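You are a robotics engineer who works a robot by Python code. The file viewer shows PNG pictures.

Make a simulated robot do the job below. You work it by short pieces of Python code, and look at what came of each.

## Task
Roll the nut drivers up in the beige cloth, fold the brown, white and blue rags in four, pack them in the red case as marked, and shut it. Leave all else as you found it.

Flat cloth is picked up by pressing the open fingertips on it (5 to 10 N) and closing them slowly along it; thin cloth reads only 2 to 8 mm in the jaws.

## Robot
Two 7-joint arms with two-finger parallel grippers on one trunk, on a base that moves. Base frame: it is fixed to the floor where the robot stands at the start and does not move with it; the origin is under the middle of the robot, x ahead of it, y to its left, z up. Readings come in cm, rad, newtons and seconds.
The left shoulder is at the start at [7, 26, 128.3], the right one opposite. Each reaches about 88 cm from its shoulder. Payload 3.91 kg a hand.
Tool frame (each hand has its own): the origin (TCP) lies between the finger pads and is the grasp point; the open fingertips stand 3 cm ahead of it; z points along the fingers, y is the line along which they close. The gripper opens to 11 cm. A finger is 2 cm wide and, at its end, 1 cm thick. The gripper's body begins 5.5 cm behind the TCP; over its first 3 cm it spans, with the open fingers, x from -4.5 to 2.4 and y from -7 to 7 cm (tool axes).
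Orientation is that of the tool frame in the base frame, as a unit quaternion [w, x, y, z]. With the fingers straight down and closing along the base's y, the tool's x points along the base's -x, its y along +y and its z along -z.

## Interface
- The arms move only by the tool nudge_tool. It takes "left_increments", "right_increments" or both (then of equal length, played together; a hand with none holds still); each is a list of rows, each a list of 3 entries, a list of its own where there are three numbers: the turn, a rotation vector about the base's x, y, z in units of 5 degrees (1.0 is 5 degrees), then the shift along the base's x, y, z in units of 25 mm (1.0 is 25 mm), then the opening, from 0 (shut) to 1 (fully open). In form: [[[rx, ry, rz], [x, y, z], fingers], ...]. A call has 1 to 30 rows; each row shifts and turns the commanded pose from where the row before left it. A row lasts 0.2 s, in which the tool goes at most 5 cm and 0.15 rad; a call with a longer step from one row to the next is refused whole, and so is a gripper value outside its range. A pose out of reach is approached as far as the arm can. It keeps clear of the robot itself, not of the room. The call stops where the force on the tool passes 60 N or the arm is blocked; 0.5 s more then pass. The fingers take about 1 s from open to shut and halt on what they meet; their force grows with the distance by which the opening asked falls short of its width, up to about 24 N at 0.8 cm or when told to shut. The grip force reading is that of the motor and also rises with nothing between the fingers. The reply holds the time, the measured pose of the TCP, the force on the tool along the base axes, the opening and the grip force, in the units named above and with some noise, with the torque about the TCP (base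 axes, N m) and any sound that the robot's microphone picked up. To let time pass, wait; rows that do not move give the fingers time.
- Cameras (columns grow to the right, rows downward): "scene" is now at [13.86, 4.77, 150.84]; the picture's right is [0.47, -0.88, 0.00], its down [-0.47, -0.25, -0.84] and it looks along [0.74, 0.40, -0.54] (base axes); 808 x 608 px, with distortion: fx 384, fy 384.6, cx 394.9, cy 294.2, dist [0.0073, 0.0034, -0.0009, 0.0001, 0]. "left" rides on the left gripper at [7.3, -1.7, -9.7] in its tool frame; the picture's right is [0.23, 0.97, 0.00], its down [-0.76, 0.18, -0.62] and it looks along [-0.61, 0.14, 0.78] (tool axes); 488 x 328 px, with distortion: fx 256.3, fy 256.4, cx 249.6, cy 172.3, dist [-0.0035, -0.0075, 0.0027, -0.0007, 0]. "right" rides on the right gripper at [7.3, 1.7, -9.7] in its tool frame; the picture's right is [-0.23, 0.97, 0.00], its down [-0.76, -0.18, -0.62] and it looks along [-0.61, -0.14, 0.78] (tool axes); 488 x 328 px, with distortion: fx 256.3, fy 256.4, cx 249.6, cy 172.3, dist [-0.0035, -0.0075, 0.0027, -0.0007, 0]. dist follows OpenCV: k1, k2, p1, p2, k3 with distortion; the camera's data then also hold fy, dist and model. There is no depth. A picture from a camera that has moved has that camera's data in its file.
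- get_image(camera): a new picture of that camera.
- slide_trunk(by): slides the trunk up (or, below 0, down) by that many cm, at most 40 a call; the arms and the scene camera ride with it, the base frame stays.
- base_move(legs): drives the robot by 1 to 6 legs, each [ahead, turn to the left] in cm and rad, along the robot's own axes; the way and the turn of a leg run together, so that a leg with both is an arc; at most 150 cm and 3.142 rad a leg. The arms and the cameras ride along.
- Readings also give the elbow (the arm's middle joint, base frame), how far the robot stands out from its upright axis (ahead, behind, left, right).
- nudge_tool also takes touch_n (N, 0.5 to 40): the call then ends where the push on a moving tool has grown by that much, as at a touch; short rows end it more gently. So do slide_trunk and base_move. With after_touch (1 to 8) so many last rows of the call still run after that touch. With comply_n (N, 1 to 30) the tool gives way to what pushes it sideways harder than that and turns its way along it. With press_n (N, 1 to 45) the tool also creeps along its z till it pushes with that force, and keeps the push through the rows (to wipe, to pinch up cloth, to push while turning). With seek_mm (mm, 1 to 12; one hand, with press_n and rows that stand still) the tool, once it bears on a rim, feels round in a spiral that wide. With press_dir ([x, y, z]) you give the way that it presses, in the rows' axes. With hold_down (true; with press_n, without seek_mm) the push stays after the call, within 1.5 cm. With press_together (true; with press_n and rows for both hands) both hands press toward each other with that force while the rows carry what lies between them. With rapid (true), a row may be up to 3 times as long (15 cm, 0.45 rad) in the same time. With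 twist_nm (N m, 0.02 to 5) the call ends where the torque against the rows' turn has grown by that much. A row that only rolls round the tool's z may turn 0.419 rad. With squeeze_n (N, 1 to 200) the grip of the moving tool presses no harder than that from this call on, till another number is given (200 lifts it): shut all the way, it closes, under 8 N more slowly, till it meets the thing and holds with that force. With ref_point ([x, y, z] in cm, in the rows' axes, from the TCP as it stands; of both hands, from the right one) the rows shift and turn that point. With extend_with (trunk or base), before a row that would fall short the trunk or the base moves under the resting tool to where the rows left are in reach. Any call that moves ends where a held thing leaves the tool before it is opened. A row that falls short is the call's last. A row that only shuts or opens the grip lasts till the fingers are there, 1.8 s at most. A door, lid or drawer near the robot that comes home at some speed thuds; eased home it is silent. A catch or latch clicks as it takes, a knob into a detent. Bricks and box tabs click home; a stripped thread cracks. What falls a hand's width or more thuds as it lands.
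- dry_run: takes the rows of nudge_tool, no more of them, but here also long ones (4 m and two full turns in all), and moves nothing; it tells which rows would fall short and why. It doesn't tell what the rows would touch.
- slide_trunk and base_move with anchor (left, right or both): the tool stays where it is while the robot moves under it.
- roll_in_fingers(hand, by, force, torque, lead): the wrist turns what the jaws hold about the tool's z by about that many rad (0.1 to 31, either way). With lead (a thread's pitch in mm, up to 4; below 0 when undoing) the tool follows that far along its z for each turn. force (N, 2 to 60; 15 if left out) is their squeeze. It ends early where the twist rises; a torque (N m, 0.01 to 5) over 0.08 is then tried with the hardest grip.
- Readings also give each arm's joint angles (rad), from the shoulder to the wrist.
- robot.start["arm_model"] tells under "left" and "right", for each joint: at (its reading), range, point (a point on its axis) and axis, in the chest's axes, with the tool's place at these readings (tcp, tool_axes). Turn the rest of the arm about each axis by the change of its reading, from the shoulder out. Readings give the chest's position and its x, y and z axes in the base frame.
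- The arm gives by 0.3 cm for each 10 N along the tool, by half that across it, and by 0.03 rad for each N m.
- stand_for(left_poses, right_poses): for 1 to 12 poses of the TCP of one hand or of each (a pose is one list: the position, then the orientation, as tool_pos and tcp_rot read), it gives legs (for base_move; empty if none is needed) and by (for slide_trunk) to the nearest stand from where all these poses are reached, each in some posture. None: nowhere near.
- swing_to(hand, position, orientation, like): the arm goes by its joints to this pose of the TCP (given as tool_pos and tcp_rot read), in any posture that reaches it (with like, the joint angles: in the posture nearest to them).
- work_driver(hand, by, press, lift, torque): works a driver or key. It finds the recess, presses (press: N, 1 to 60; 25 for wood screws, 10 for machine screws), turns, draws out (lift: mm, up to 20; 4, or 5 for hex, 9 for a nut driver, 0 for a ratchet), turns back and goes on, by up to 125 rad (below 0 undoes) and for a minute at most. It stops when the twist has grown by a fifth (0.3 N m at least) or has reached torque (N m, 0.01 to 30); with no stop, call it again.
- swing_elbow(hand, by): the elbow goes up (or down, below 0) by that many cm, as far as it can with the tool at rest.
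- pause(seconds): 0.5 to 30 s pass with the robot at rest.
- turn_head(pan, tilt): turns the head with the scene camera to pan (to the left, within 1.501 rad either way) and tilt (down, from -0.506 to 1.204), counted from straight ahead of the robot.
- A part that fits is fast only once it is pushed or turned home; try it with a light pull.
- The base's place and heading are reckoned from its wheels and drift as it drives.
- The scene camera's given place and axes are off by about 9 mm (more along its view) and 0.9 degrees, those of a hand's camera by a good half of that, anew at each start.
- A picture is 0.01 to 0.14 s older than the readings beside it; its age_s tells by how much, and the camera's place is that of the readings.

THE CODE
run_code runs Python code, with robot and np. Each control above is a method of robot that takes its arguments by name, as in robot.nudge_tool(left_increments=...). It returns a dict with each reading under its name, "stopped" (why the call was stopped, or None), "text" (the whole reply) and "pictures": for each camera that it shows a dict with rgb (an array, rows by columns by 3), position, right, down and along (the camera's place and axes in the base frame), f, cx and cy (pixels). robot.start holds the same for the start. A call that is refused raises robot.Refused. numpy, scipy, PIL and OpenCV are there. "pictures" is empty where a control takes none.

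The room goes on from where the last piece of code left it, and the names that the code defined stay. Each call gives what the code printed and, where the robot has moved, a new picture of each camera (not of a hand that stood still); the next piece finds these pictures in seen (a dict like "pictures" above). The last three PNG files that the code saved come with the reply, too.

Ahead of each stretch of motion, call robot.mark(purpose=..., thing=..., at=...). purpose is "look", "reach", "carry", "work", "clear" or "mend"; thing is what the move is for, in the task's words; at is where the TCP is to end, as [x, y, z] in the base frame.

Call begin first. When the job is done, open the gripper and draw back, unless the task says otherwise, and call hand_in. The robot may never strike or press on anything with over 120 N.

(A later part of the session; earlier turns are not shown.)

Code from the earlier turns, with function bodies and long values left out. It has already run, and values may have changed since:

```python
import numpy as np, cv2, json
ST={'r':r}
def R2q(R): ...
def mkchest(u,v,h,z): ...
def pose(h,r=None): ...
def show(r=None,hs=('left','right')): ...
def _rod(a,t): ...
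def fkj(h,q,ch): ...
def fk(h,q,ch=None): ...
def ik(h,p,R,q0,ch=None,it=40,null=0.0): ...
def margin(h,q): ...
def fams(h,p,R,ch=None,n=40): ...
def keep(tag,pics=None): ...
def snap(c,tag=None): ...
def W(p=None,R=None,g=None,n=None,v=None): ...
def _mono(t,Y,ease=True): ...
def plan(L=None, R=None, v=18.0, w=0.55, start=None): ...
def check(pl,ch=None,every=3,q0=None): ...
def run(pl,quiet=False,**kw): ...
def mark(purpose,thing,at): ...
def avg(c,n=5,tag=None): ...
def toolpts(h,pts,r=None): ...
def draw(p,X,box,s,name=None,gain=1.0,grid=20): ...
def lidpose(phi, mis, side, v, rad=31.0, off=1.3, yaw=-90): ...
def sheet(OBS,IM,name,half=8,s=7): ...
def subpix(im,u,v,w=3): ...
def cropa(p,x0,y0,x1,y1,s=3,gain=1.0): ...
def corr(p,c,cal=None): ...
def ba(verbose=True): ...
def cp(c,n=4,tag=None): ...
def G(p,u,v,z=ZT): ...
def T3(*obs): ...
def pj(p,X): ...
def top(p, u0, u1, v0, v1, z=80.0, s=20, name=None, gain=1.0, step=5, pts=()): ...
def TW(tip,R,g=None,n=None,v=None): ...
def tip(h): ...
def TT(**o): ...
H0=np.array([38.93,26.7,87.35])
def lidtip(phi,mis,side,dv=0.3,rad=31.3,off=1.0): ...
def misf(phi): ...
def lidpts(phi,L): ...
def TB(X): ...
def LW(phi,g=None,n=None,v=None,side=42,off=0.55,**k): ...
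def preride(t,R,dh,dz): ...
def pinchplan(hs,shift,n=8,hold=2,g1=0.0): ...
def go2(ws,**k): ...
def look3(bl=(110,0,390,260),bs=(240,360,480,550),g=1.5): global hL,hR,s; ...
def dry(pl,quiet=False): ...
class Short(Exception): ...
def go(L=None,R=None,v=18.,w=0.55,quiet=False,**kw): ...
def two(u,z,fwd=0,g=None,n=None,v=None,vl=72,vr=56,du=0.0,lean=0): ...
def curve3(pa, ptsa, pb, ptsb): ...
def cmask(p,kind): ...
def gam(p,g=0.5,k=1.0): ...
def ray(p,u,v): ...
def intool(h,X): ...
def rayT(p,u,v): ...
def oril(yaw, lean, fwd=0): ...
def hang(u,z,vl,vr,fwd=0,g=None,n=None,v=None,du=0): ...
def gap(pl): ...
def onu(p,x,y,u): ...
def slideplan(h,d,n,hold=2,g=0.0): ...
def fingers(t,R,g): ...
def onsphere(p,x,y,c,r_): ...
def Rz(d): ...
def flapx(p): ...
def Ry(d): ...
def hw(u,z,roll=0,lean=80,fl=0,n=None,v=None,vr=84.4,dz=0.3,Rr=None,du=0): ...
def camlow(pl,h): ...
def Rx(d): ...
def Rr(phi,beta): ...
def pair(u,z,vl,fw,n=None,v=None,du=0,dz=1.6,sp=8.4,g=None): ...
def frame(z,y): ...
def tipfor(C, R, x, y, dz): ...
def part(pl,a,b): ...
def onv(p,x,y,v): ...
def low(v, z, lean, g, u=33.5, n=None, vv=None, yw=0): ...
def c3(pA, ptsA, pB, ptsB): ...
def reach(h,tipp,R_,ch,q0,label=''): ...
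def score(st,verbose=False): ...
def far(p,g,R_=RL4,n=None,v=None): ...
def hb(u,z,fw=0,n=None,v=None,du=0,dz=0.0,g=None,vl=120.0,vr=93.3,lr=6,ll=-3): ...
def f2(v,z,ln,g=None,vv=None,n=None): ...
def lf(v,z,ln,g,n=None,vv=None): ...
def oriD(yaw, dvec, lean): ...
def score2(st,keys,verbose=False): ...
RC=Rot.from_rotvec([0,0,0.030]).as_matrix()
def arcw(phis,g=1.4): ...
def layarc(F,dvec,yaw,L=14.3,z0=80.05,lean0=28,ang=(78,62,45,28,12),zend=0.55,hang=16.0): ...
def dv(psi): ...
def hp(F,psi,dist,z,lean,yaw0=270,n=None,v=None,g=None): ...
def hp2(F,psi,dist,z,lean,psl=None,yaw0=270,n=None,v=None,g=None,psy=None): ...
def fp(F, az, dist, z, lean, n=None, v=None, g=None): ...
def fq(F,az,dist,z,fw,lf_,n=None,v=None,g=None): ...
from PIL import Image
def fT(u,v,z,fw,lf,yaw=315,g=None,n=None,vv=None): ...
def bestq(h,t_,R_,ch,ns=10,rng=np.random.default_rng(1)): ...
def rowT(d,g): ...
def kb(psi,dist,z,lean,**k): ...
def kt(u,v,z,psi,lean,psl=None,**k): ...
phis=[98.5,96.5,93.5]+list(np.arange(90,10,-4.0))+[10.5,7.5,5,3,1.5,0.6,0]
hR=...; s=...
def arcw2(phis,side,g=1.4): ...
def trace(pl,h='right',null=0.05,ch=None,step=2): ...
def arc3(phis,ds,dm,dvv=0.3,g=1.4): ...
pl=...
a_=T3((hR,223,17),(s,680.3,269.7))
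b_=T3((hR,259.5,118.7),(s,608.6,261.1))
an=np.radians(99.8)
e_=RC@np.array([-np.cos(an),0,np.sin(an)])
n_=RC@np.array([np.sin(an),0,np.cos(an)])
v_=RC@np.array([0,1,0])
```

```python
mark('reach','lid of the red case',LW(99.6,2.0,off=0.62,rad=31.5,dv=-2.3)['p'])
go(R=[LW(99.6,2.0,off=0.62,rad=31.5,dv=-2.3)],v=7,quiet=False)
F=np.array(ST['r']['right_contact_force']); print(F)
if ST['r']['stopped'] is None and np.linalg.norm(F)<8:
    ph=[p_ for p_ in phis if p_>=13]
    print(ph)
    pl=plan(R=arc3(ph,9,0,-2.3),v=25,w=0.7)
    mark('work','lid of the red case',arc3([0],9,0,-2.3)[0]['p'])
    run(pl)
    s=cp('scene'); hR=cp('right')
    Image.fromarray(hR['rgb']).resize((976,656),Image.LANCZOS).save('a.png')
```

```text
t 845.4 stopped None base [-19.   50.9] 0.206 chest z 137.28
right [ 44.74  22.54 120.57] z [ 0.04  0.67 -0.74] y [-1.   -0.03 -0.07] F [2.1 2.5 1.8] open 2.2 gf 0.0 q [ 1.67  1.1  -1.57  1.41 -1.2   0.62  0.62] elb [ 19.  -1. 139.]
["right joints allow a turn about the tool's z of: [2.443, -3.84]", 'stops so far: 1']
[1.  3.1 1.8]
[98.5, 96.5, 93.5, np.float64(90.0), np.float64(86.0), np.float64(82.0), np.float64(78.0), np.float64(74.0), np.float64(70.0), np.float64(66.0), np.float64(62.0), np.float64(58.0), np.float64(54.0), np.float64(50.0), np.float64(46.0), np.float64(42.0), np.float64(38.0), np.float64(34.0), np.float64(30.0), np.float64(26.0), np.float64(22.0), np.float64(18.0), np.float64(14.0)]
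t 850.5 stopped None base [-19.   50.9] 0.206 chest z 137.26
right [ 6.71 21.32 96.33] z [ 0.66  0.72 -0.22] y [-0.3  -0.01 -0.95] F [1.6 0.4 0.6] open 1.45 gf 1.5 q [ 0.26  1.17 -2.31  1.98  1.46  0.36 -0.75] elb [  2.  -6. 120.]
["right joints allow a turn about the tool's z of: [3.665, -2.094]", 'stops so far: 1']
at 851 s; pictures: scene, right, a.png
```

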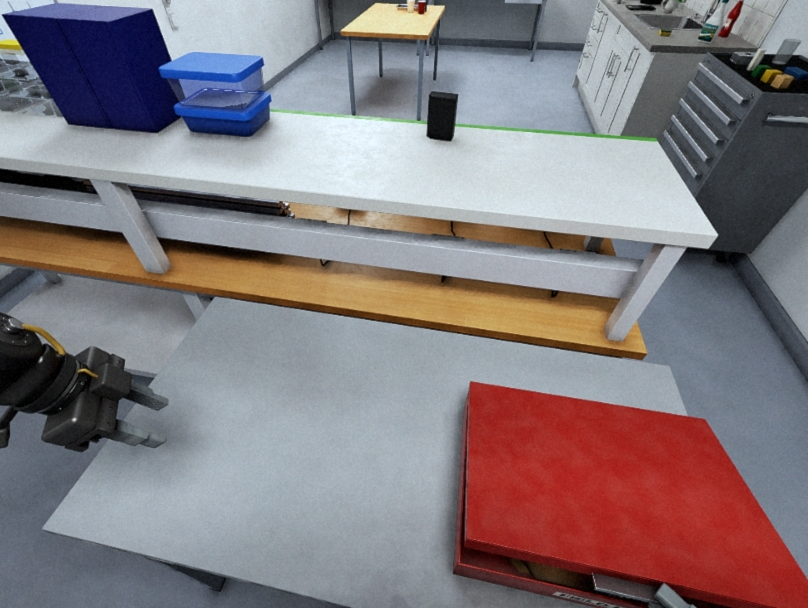

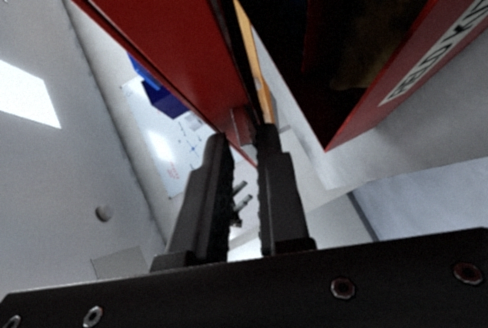

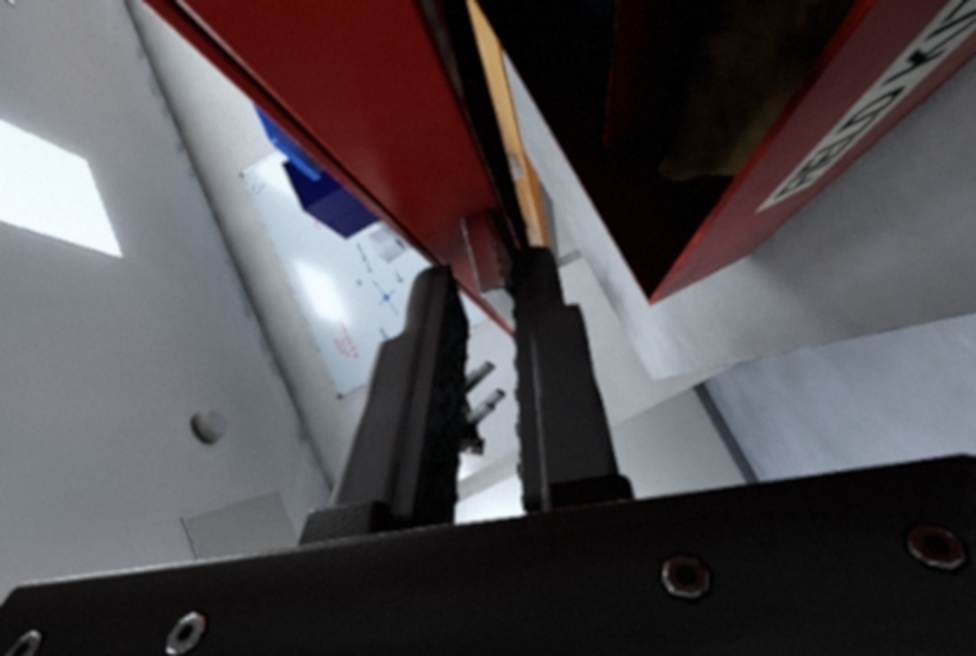

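```python
ph=[11.5,9,6.8,4.8,3.2,2.0,1.1,0.5,0.0]
pl=plan(R=arc3(ph,9,0,-2.3),v=25,w=0.7); check(pl)
if dry(pl):
    run(pl)
    print([l for l in ST['r']['text'].split('\n') if 'sound' in l.lower() or 'click' in l.lower() or 'thud' in l.lower()])
    s=cp('scene'); hR=cp('right')
    Image.fromarray(np.clip(hR['rgb']*1.4,0,255).astype('uint8')).resize((976,656),Image.LANCZOS).save('a.png')
    print(tip('right'))
```

```text
right rows 9 worst (np.float64(0.0), 9) min margin 0.14 q end [-0.51  0.91 -1.14  1.56  1.11  0.7  -0.78] elbow [-12.  -7. 114.] [  0.  -3. 122.]
DRY(x1): ['every row is in reach']
t 852.8 stopped None base [-19.   50.9] 0.206 chest z 137.34
right [ 5.56 21.42 88.45] z [ 0.72  0.69 -0.06] y [-0.07 -0.01 -1.  ] F [2.4 0.4 3.2] open 1.41 gf 0.1 q [-0.25  0.93 -1.6   1.49  1.43  0.56 -0.65] elb [ -7.  -2. 113.]
["right joints allow a turn about the tool's z of: [3.84, -2.269]", 'stops so far: 1']
[]
[ 7.715343   23.5033383  88.28441542]
at 853 s; pictures: scene, right, a.png
```

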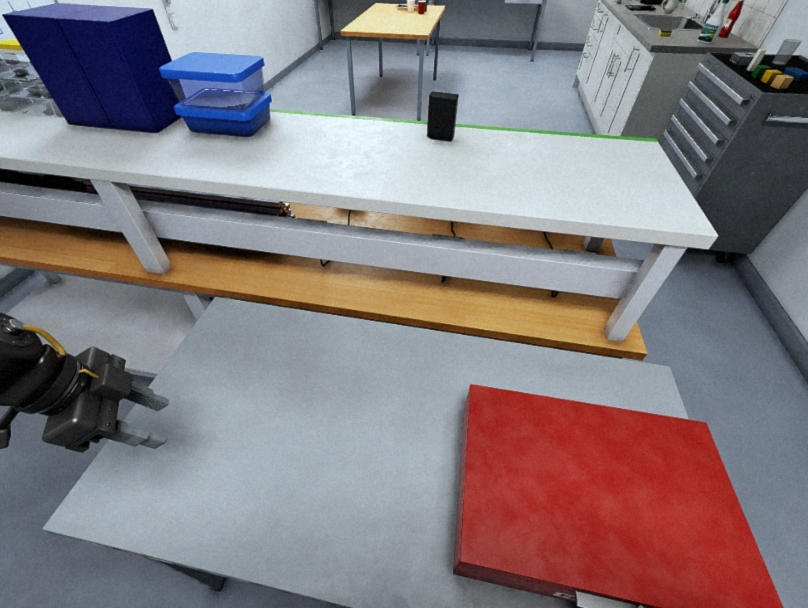

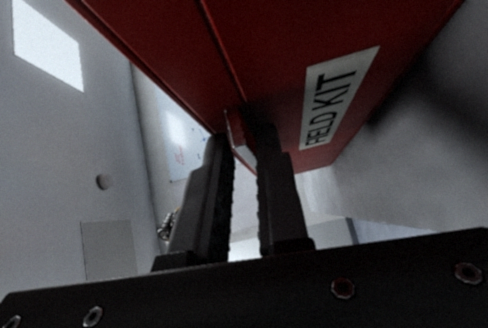

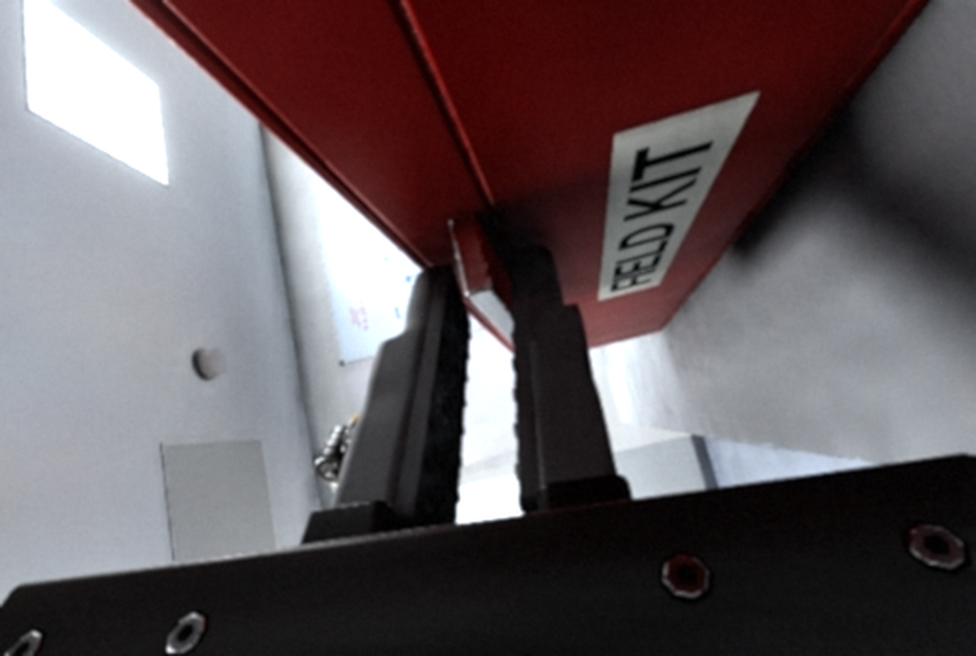

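```python
p0,R0_=pose('right')[:2] if isinstance(pose('right'),tuple) else (None,None)
Rm=R0_ if isinstance(R0_,np.ndarray) else R0_.as_matrix()
t=tip('right')
K=[TW(t-4.2*Rm[:,2],Rm,1.4,v=7), TW([3.2,15,95],lidtip(14,-10,44)[1],3.0), TW([5,7,106],lidtip(30,-10,44)[1],11)]
pl=plan(R=K,v=15,w=0.55); check(pl); ok=dry(pl)
for k in K: print((k['p']+3*k['R'][:,2]).round(1),k['R'][:,2].round(2),k['R'][:,1].round(2))
```

```text
right rows 12 worst (np.float64(0.0), 12) min margin 0.05 q end [-0.41  1.74 -1.78  2.    1.39  0.64 -0.18] elbow [-13. -11. 114.] [  2.  -3. 141.]
DRY(x1): ['every row is in reach']
[ 4.7 20.6 88.5] [ 0.72  0.69 -0.06] [-0.07 -0.01 -1.  ]
[ 3.2 15.  95. ] [ 0.64  0.71 -0.29] [-0.41 -0.01 -0.91]
[  5.   7. 106.] [ 0.53  0.71 -0.46] [-0.64 -0.02 -0.77]
at 853 s; pictures: scene
```

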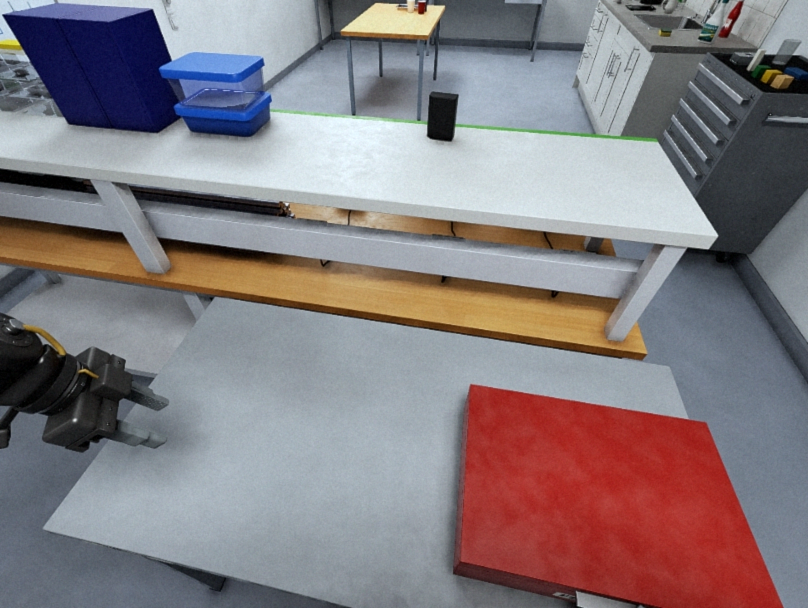

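```python
n=len(pl['right']['rows'])
pl=plan(L=[W(g=11,n=n)],R=K,v=15,w=0.55)
mark('clear','red case',K[-1]['p'])
run(pl)
s=cp('scene'); hR=cp('right'); hL=cp('left')
Image.fromarray(s['rgb']).resize((1616,1216),Image.LANCZOS).save('a.png')
Image.fromarray(np.clip(hR['rgb']*1.4,0,255).astype('uint8')).resize((976,656),Image.LANCZOS).save('b.png')
draw(hL,[],(40,90,240,230),6,'c.png',1.6,1000)
print([G(s,*px,89.75).round(1) for px in [(470.5,385),(706.5,423),(459,556)]])
```

```text
t 857.6 stopped None base [-19.   50.9] 0.206 chest z 137.36
left [ 11.87  92.84 107.76] z [ 0.21 -0.35 -0.91] y [ 0.84  0.54 -0.01] F [ 0.2  0.5 -0.3] open 11.0 gf 0.0 q [ 1.4   1.31 -1.58  2.25 -1.06 -0.01  1.26] elb [-13. 115. 135.]
right [  3.37   4.86 107.42] z [ 0.54  0.7  -0.47] y [-0.64 -0.02 -0.77] F [1.8 1.2 2.9] open 10.96 gf 0.1 q [-0.6   1.74 -1.64  2.    1.44  0.62 -0.18] elb [  3. -10. 140.]
["left joints allow a turn about the tool's z of: [4.189, -1.745]", "right joints allow a turn about the tool's z of: [3.142, -2.793]", 'stops so far: 1']
[array([37.7, 47.8, 89.8]), array([39. ,  4.8, 89.8]), array([ 8.6, 47.3, 89.8])]
at 858 s; pictures: scene, right, left, a.png, b.png, c.png
```

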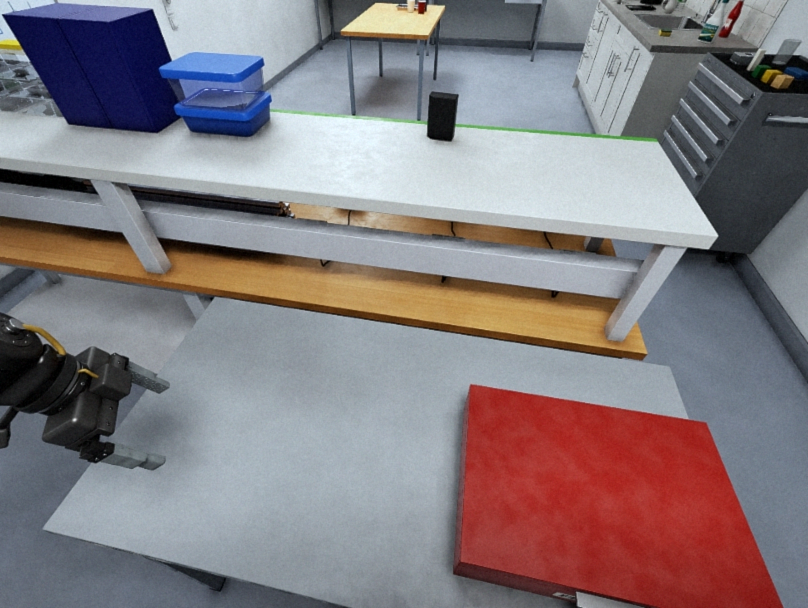

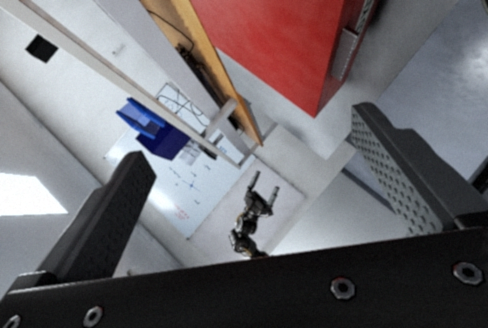

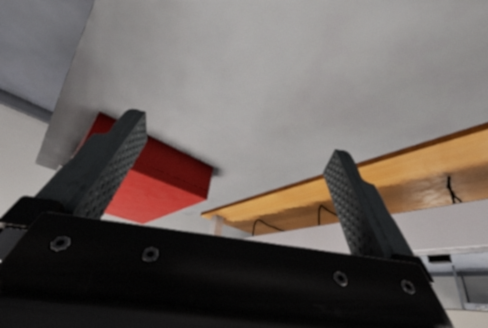

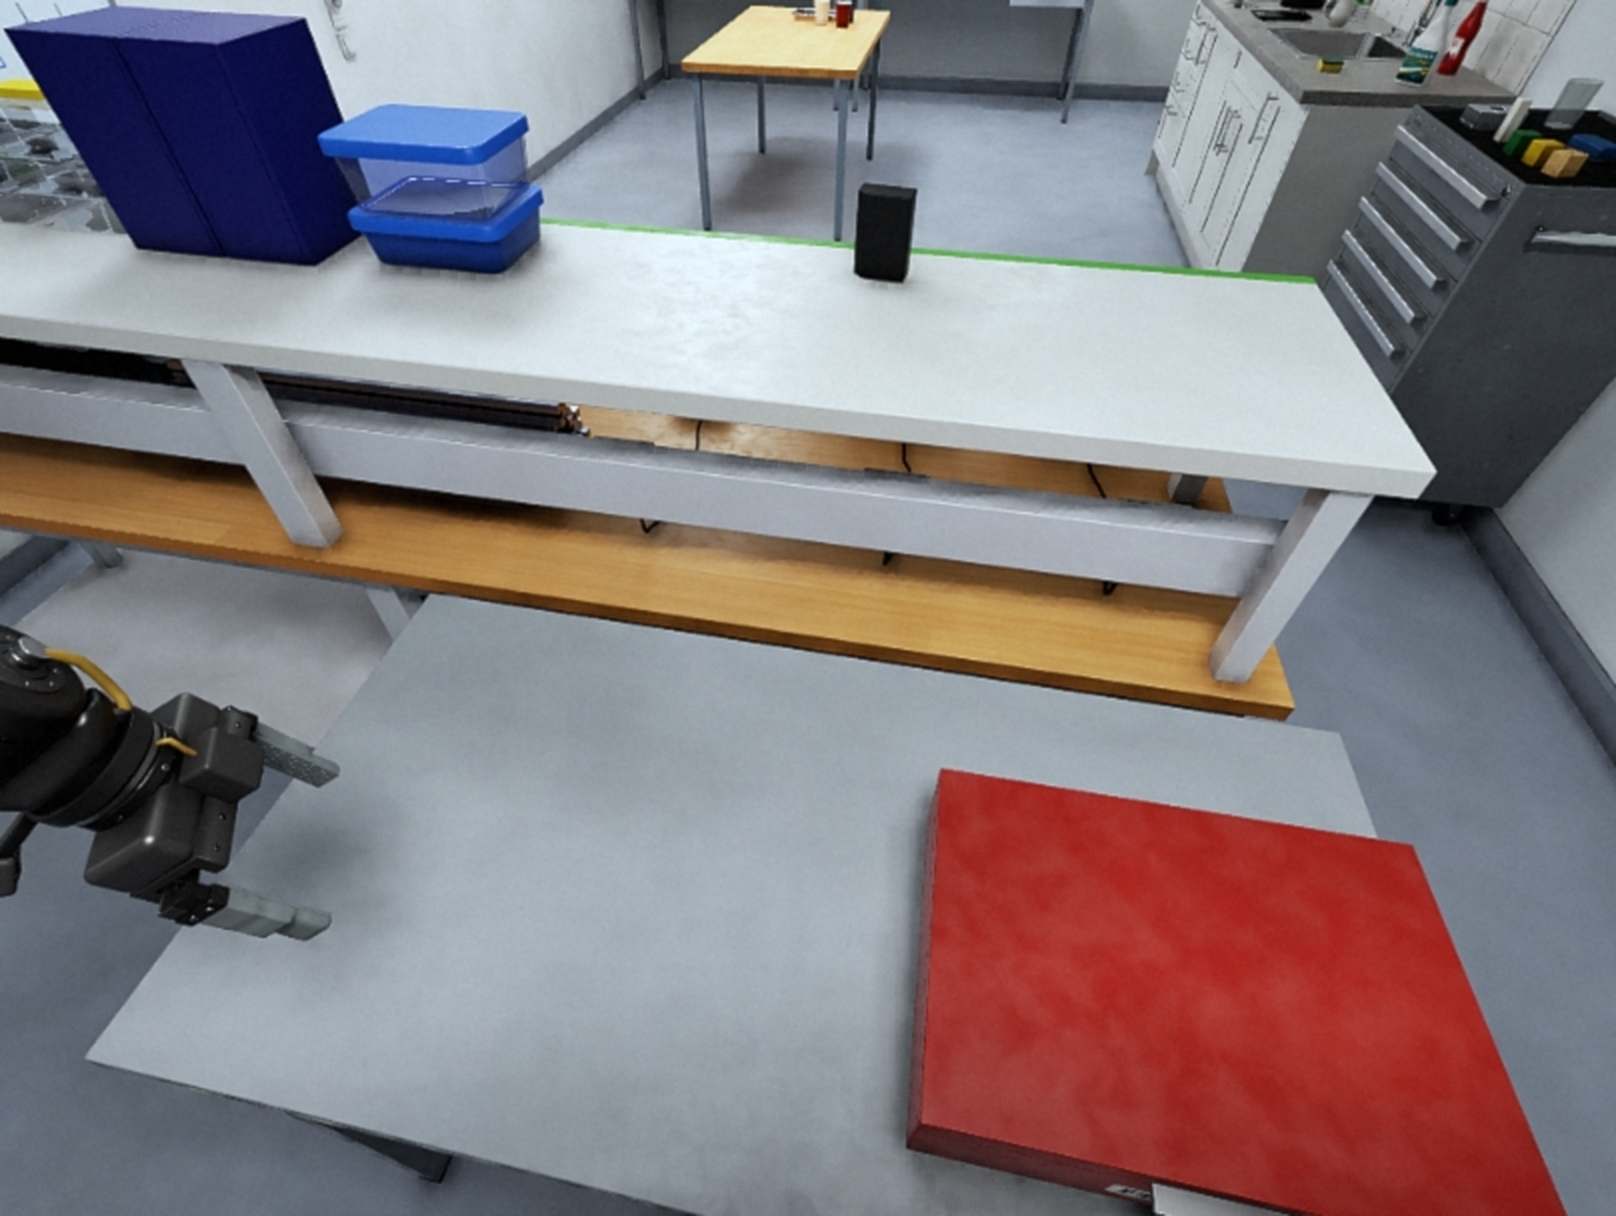

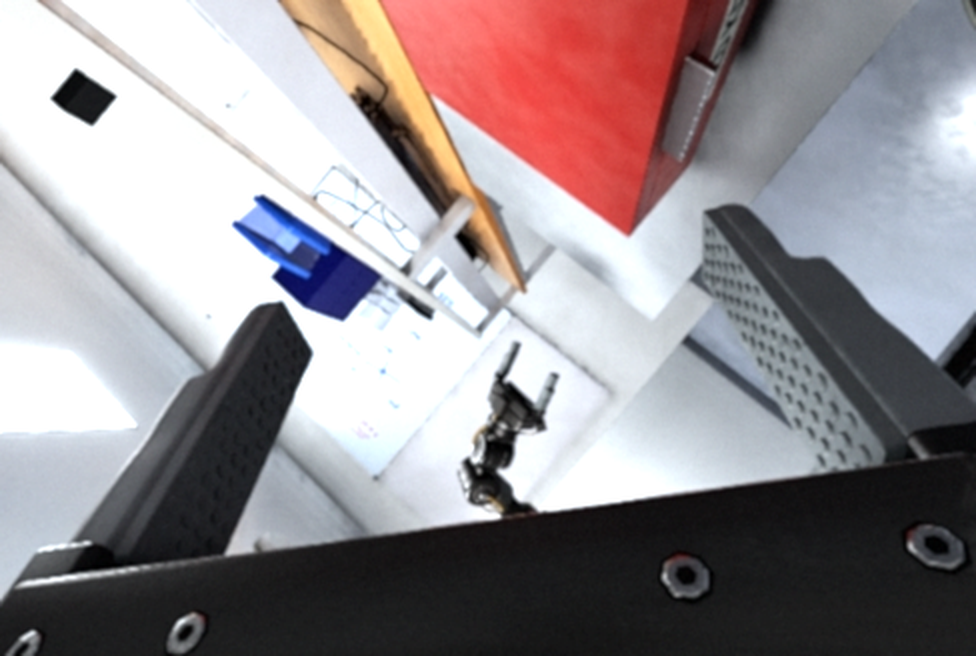

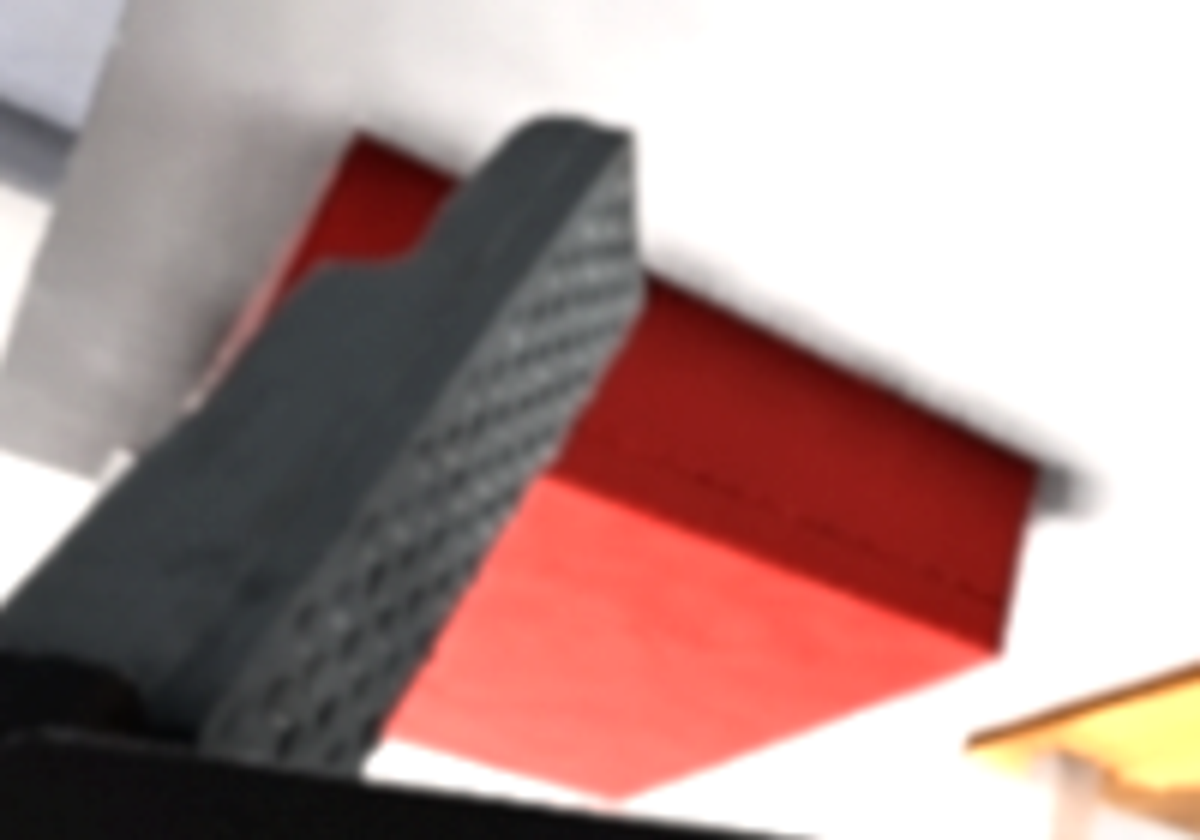

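Request:
hand_in()

```text
Handed in.
```

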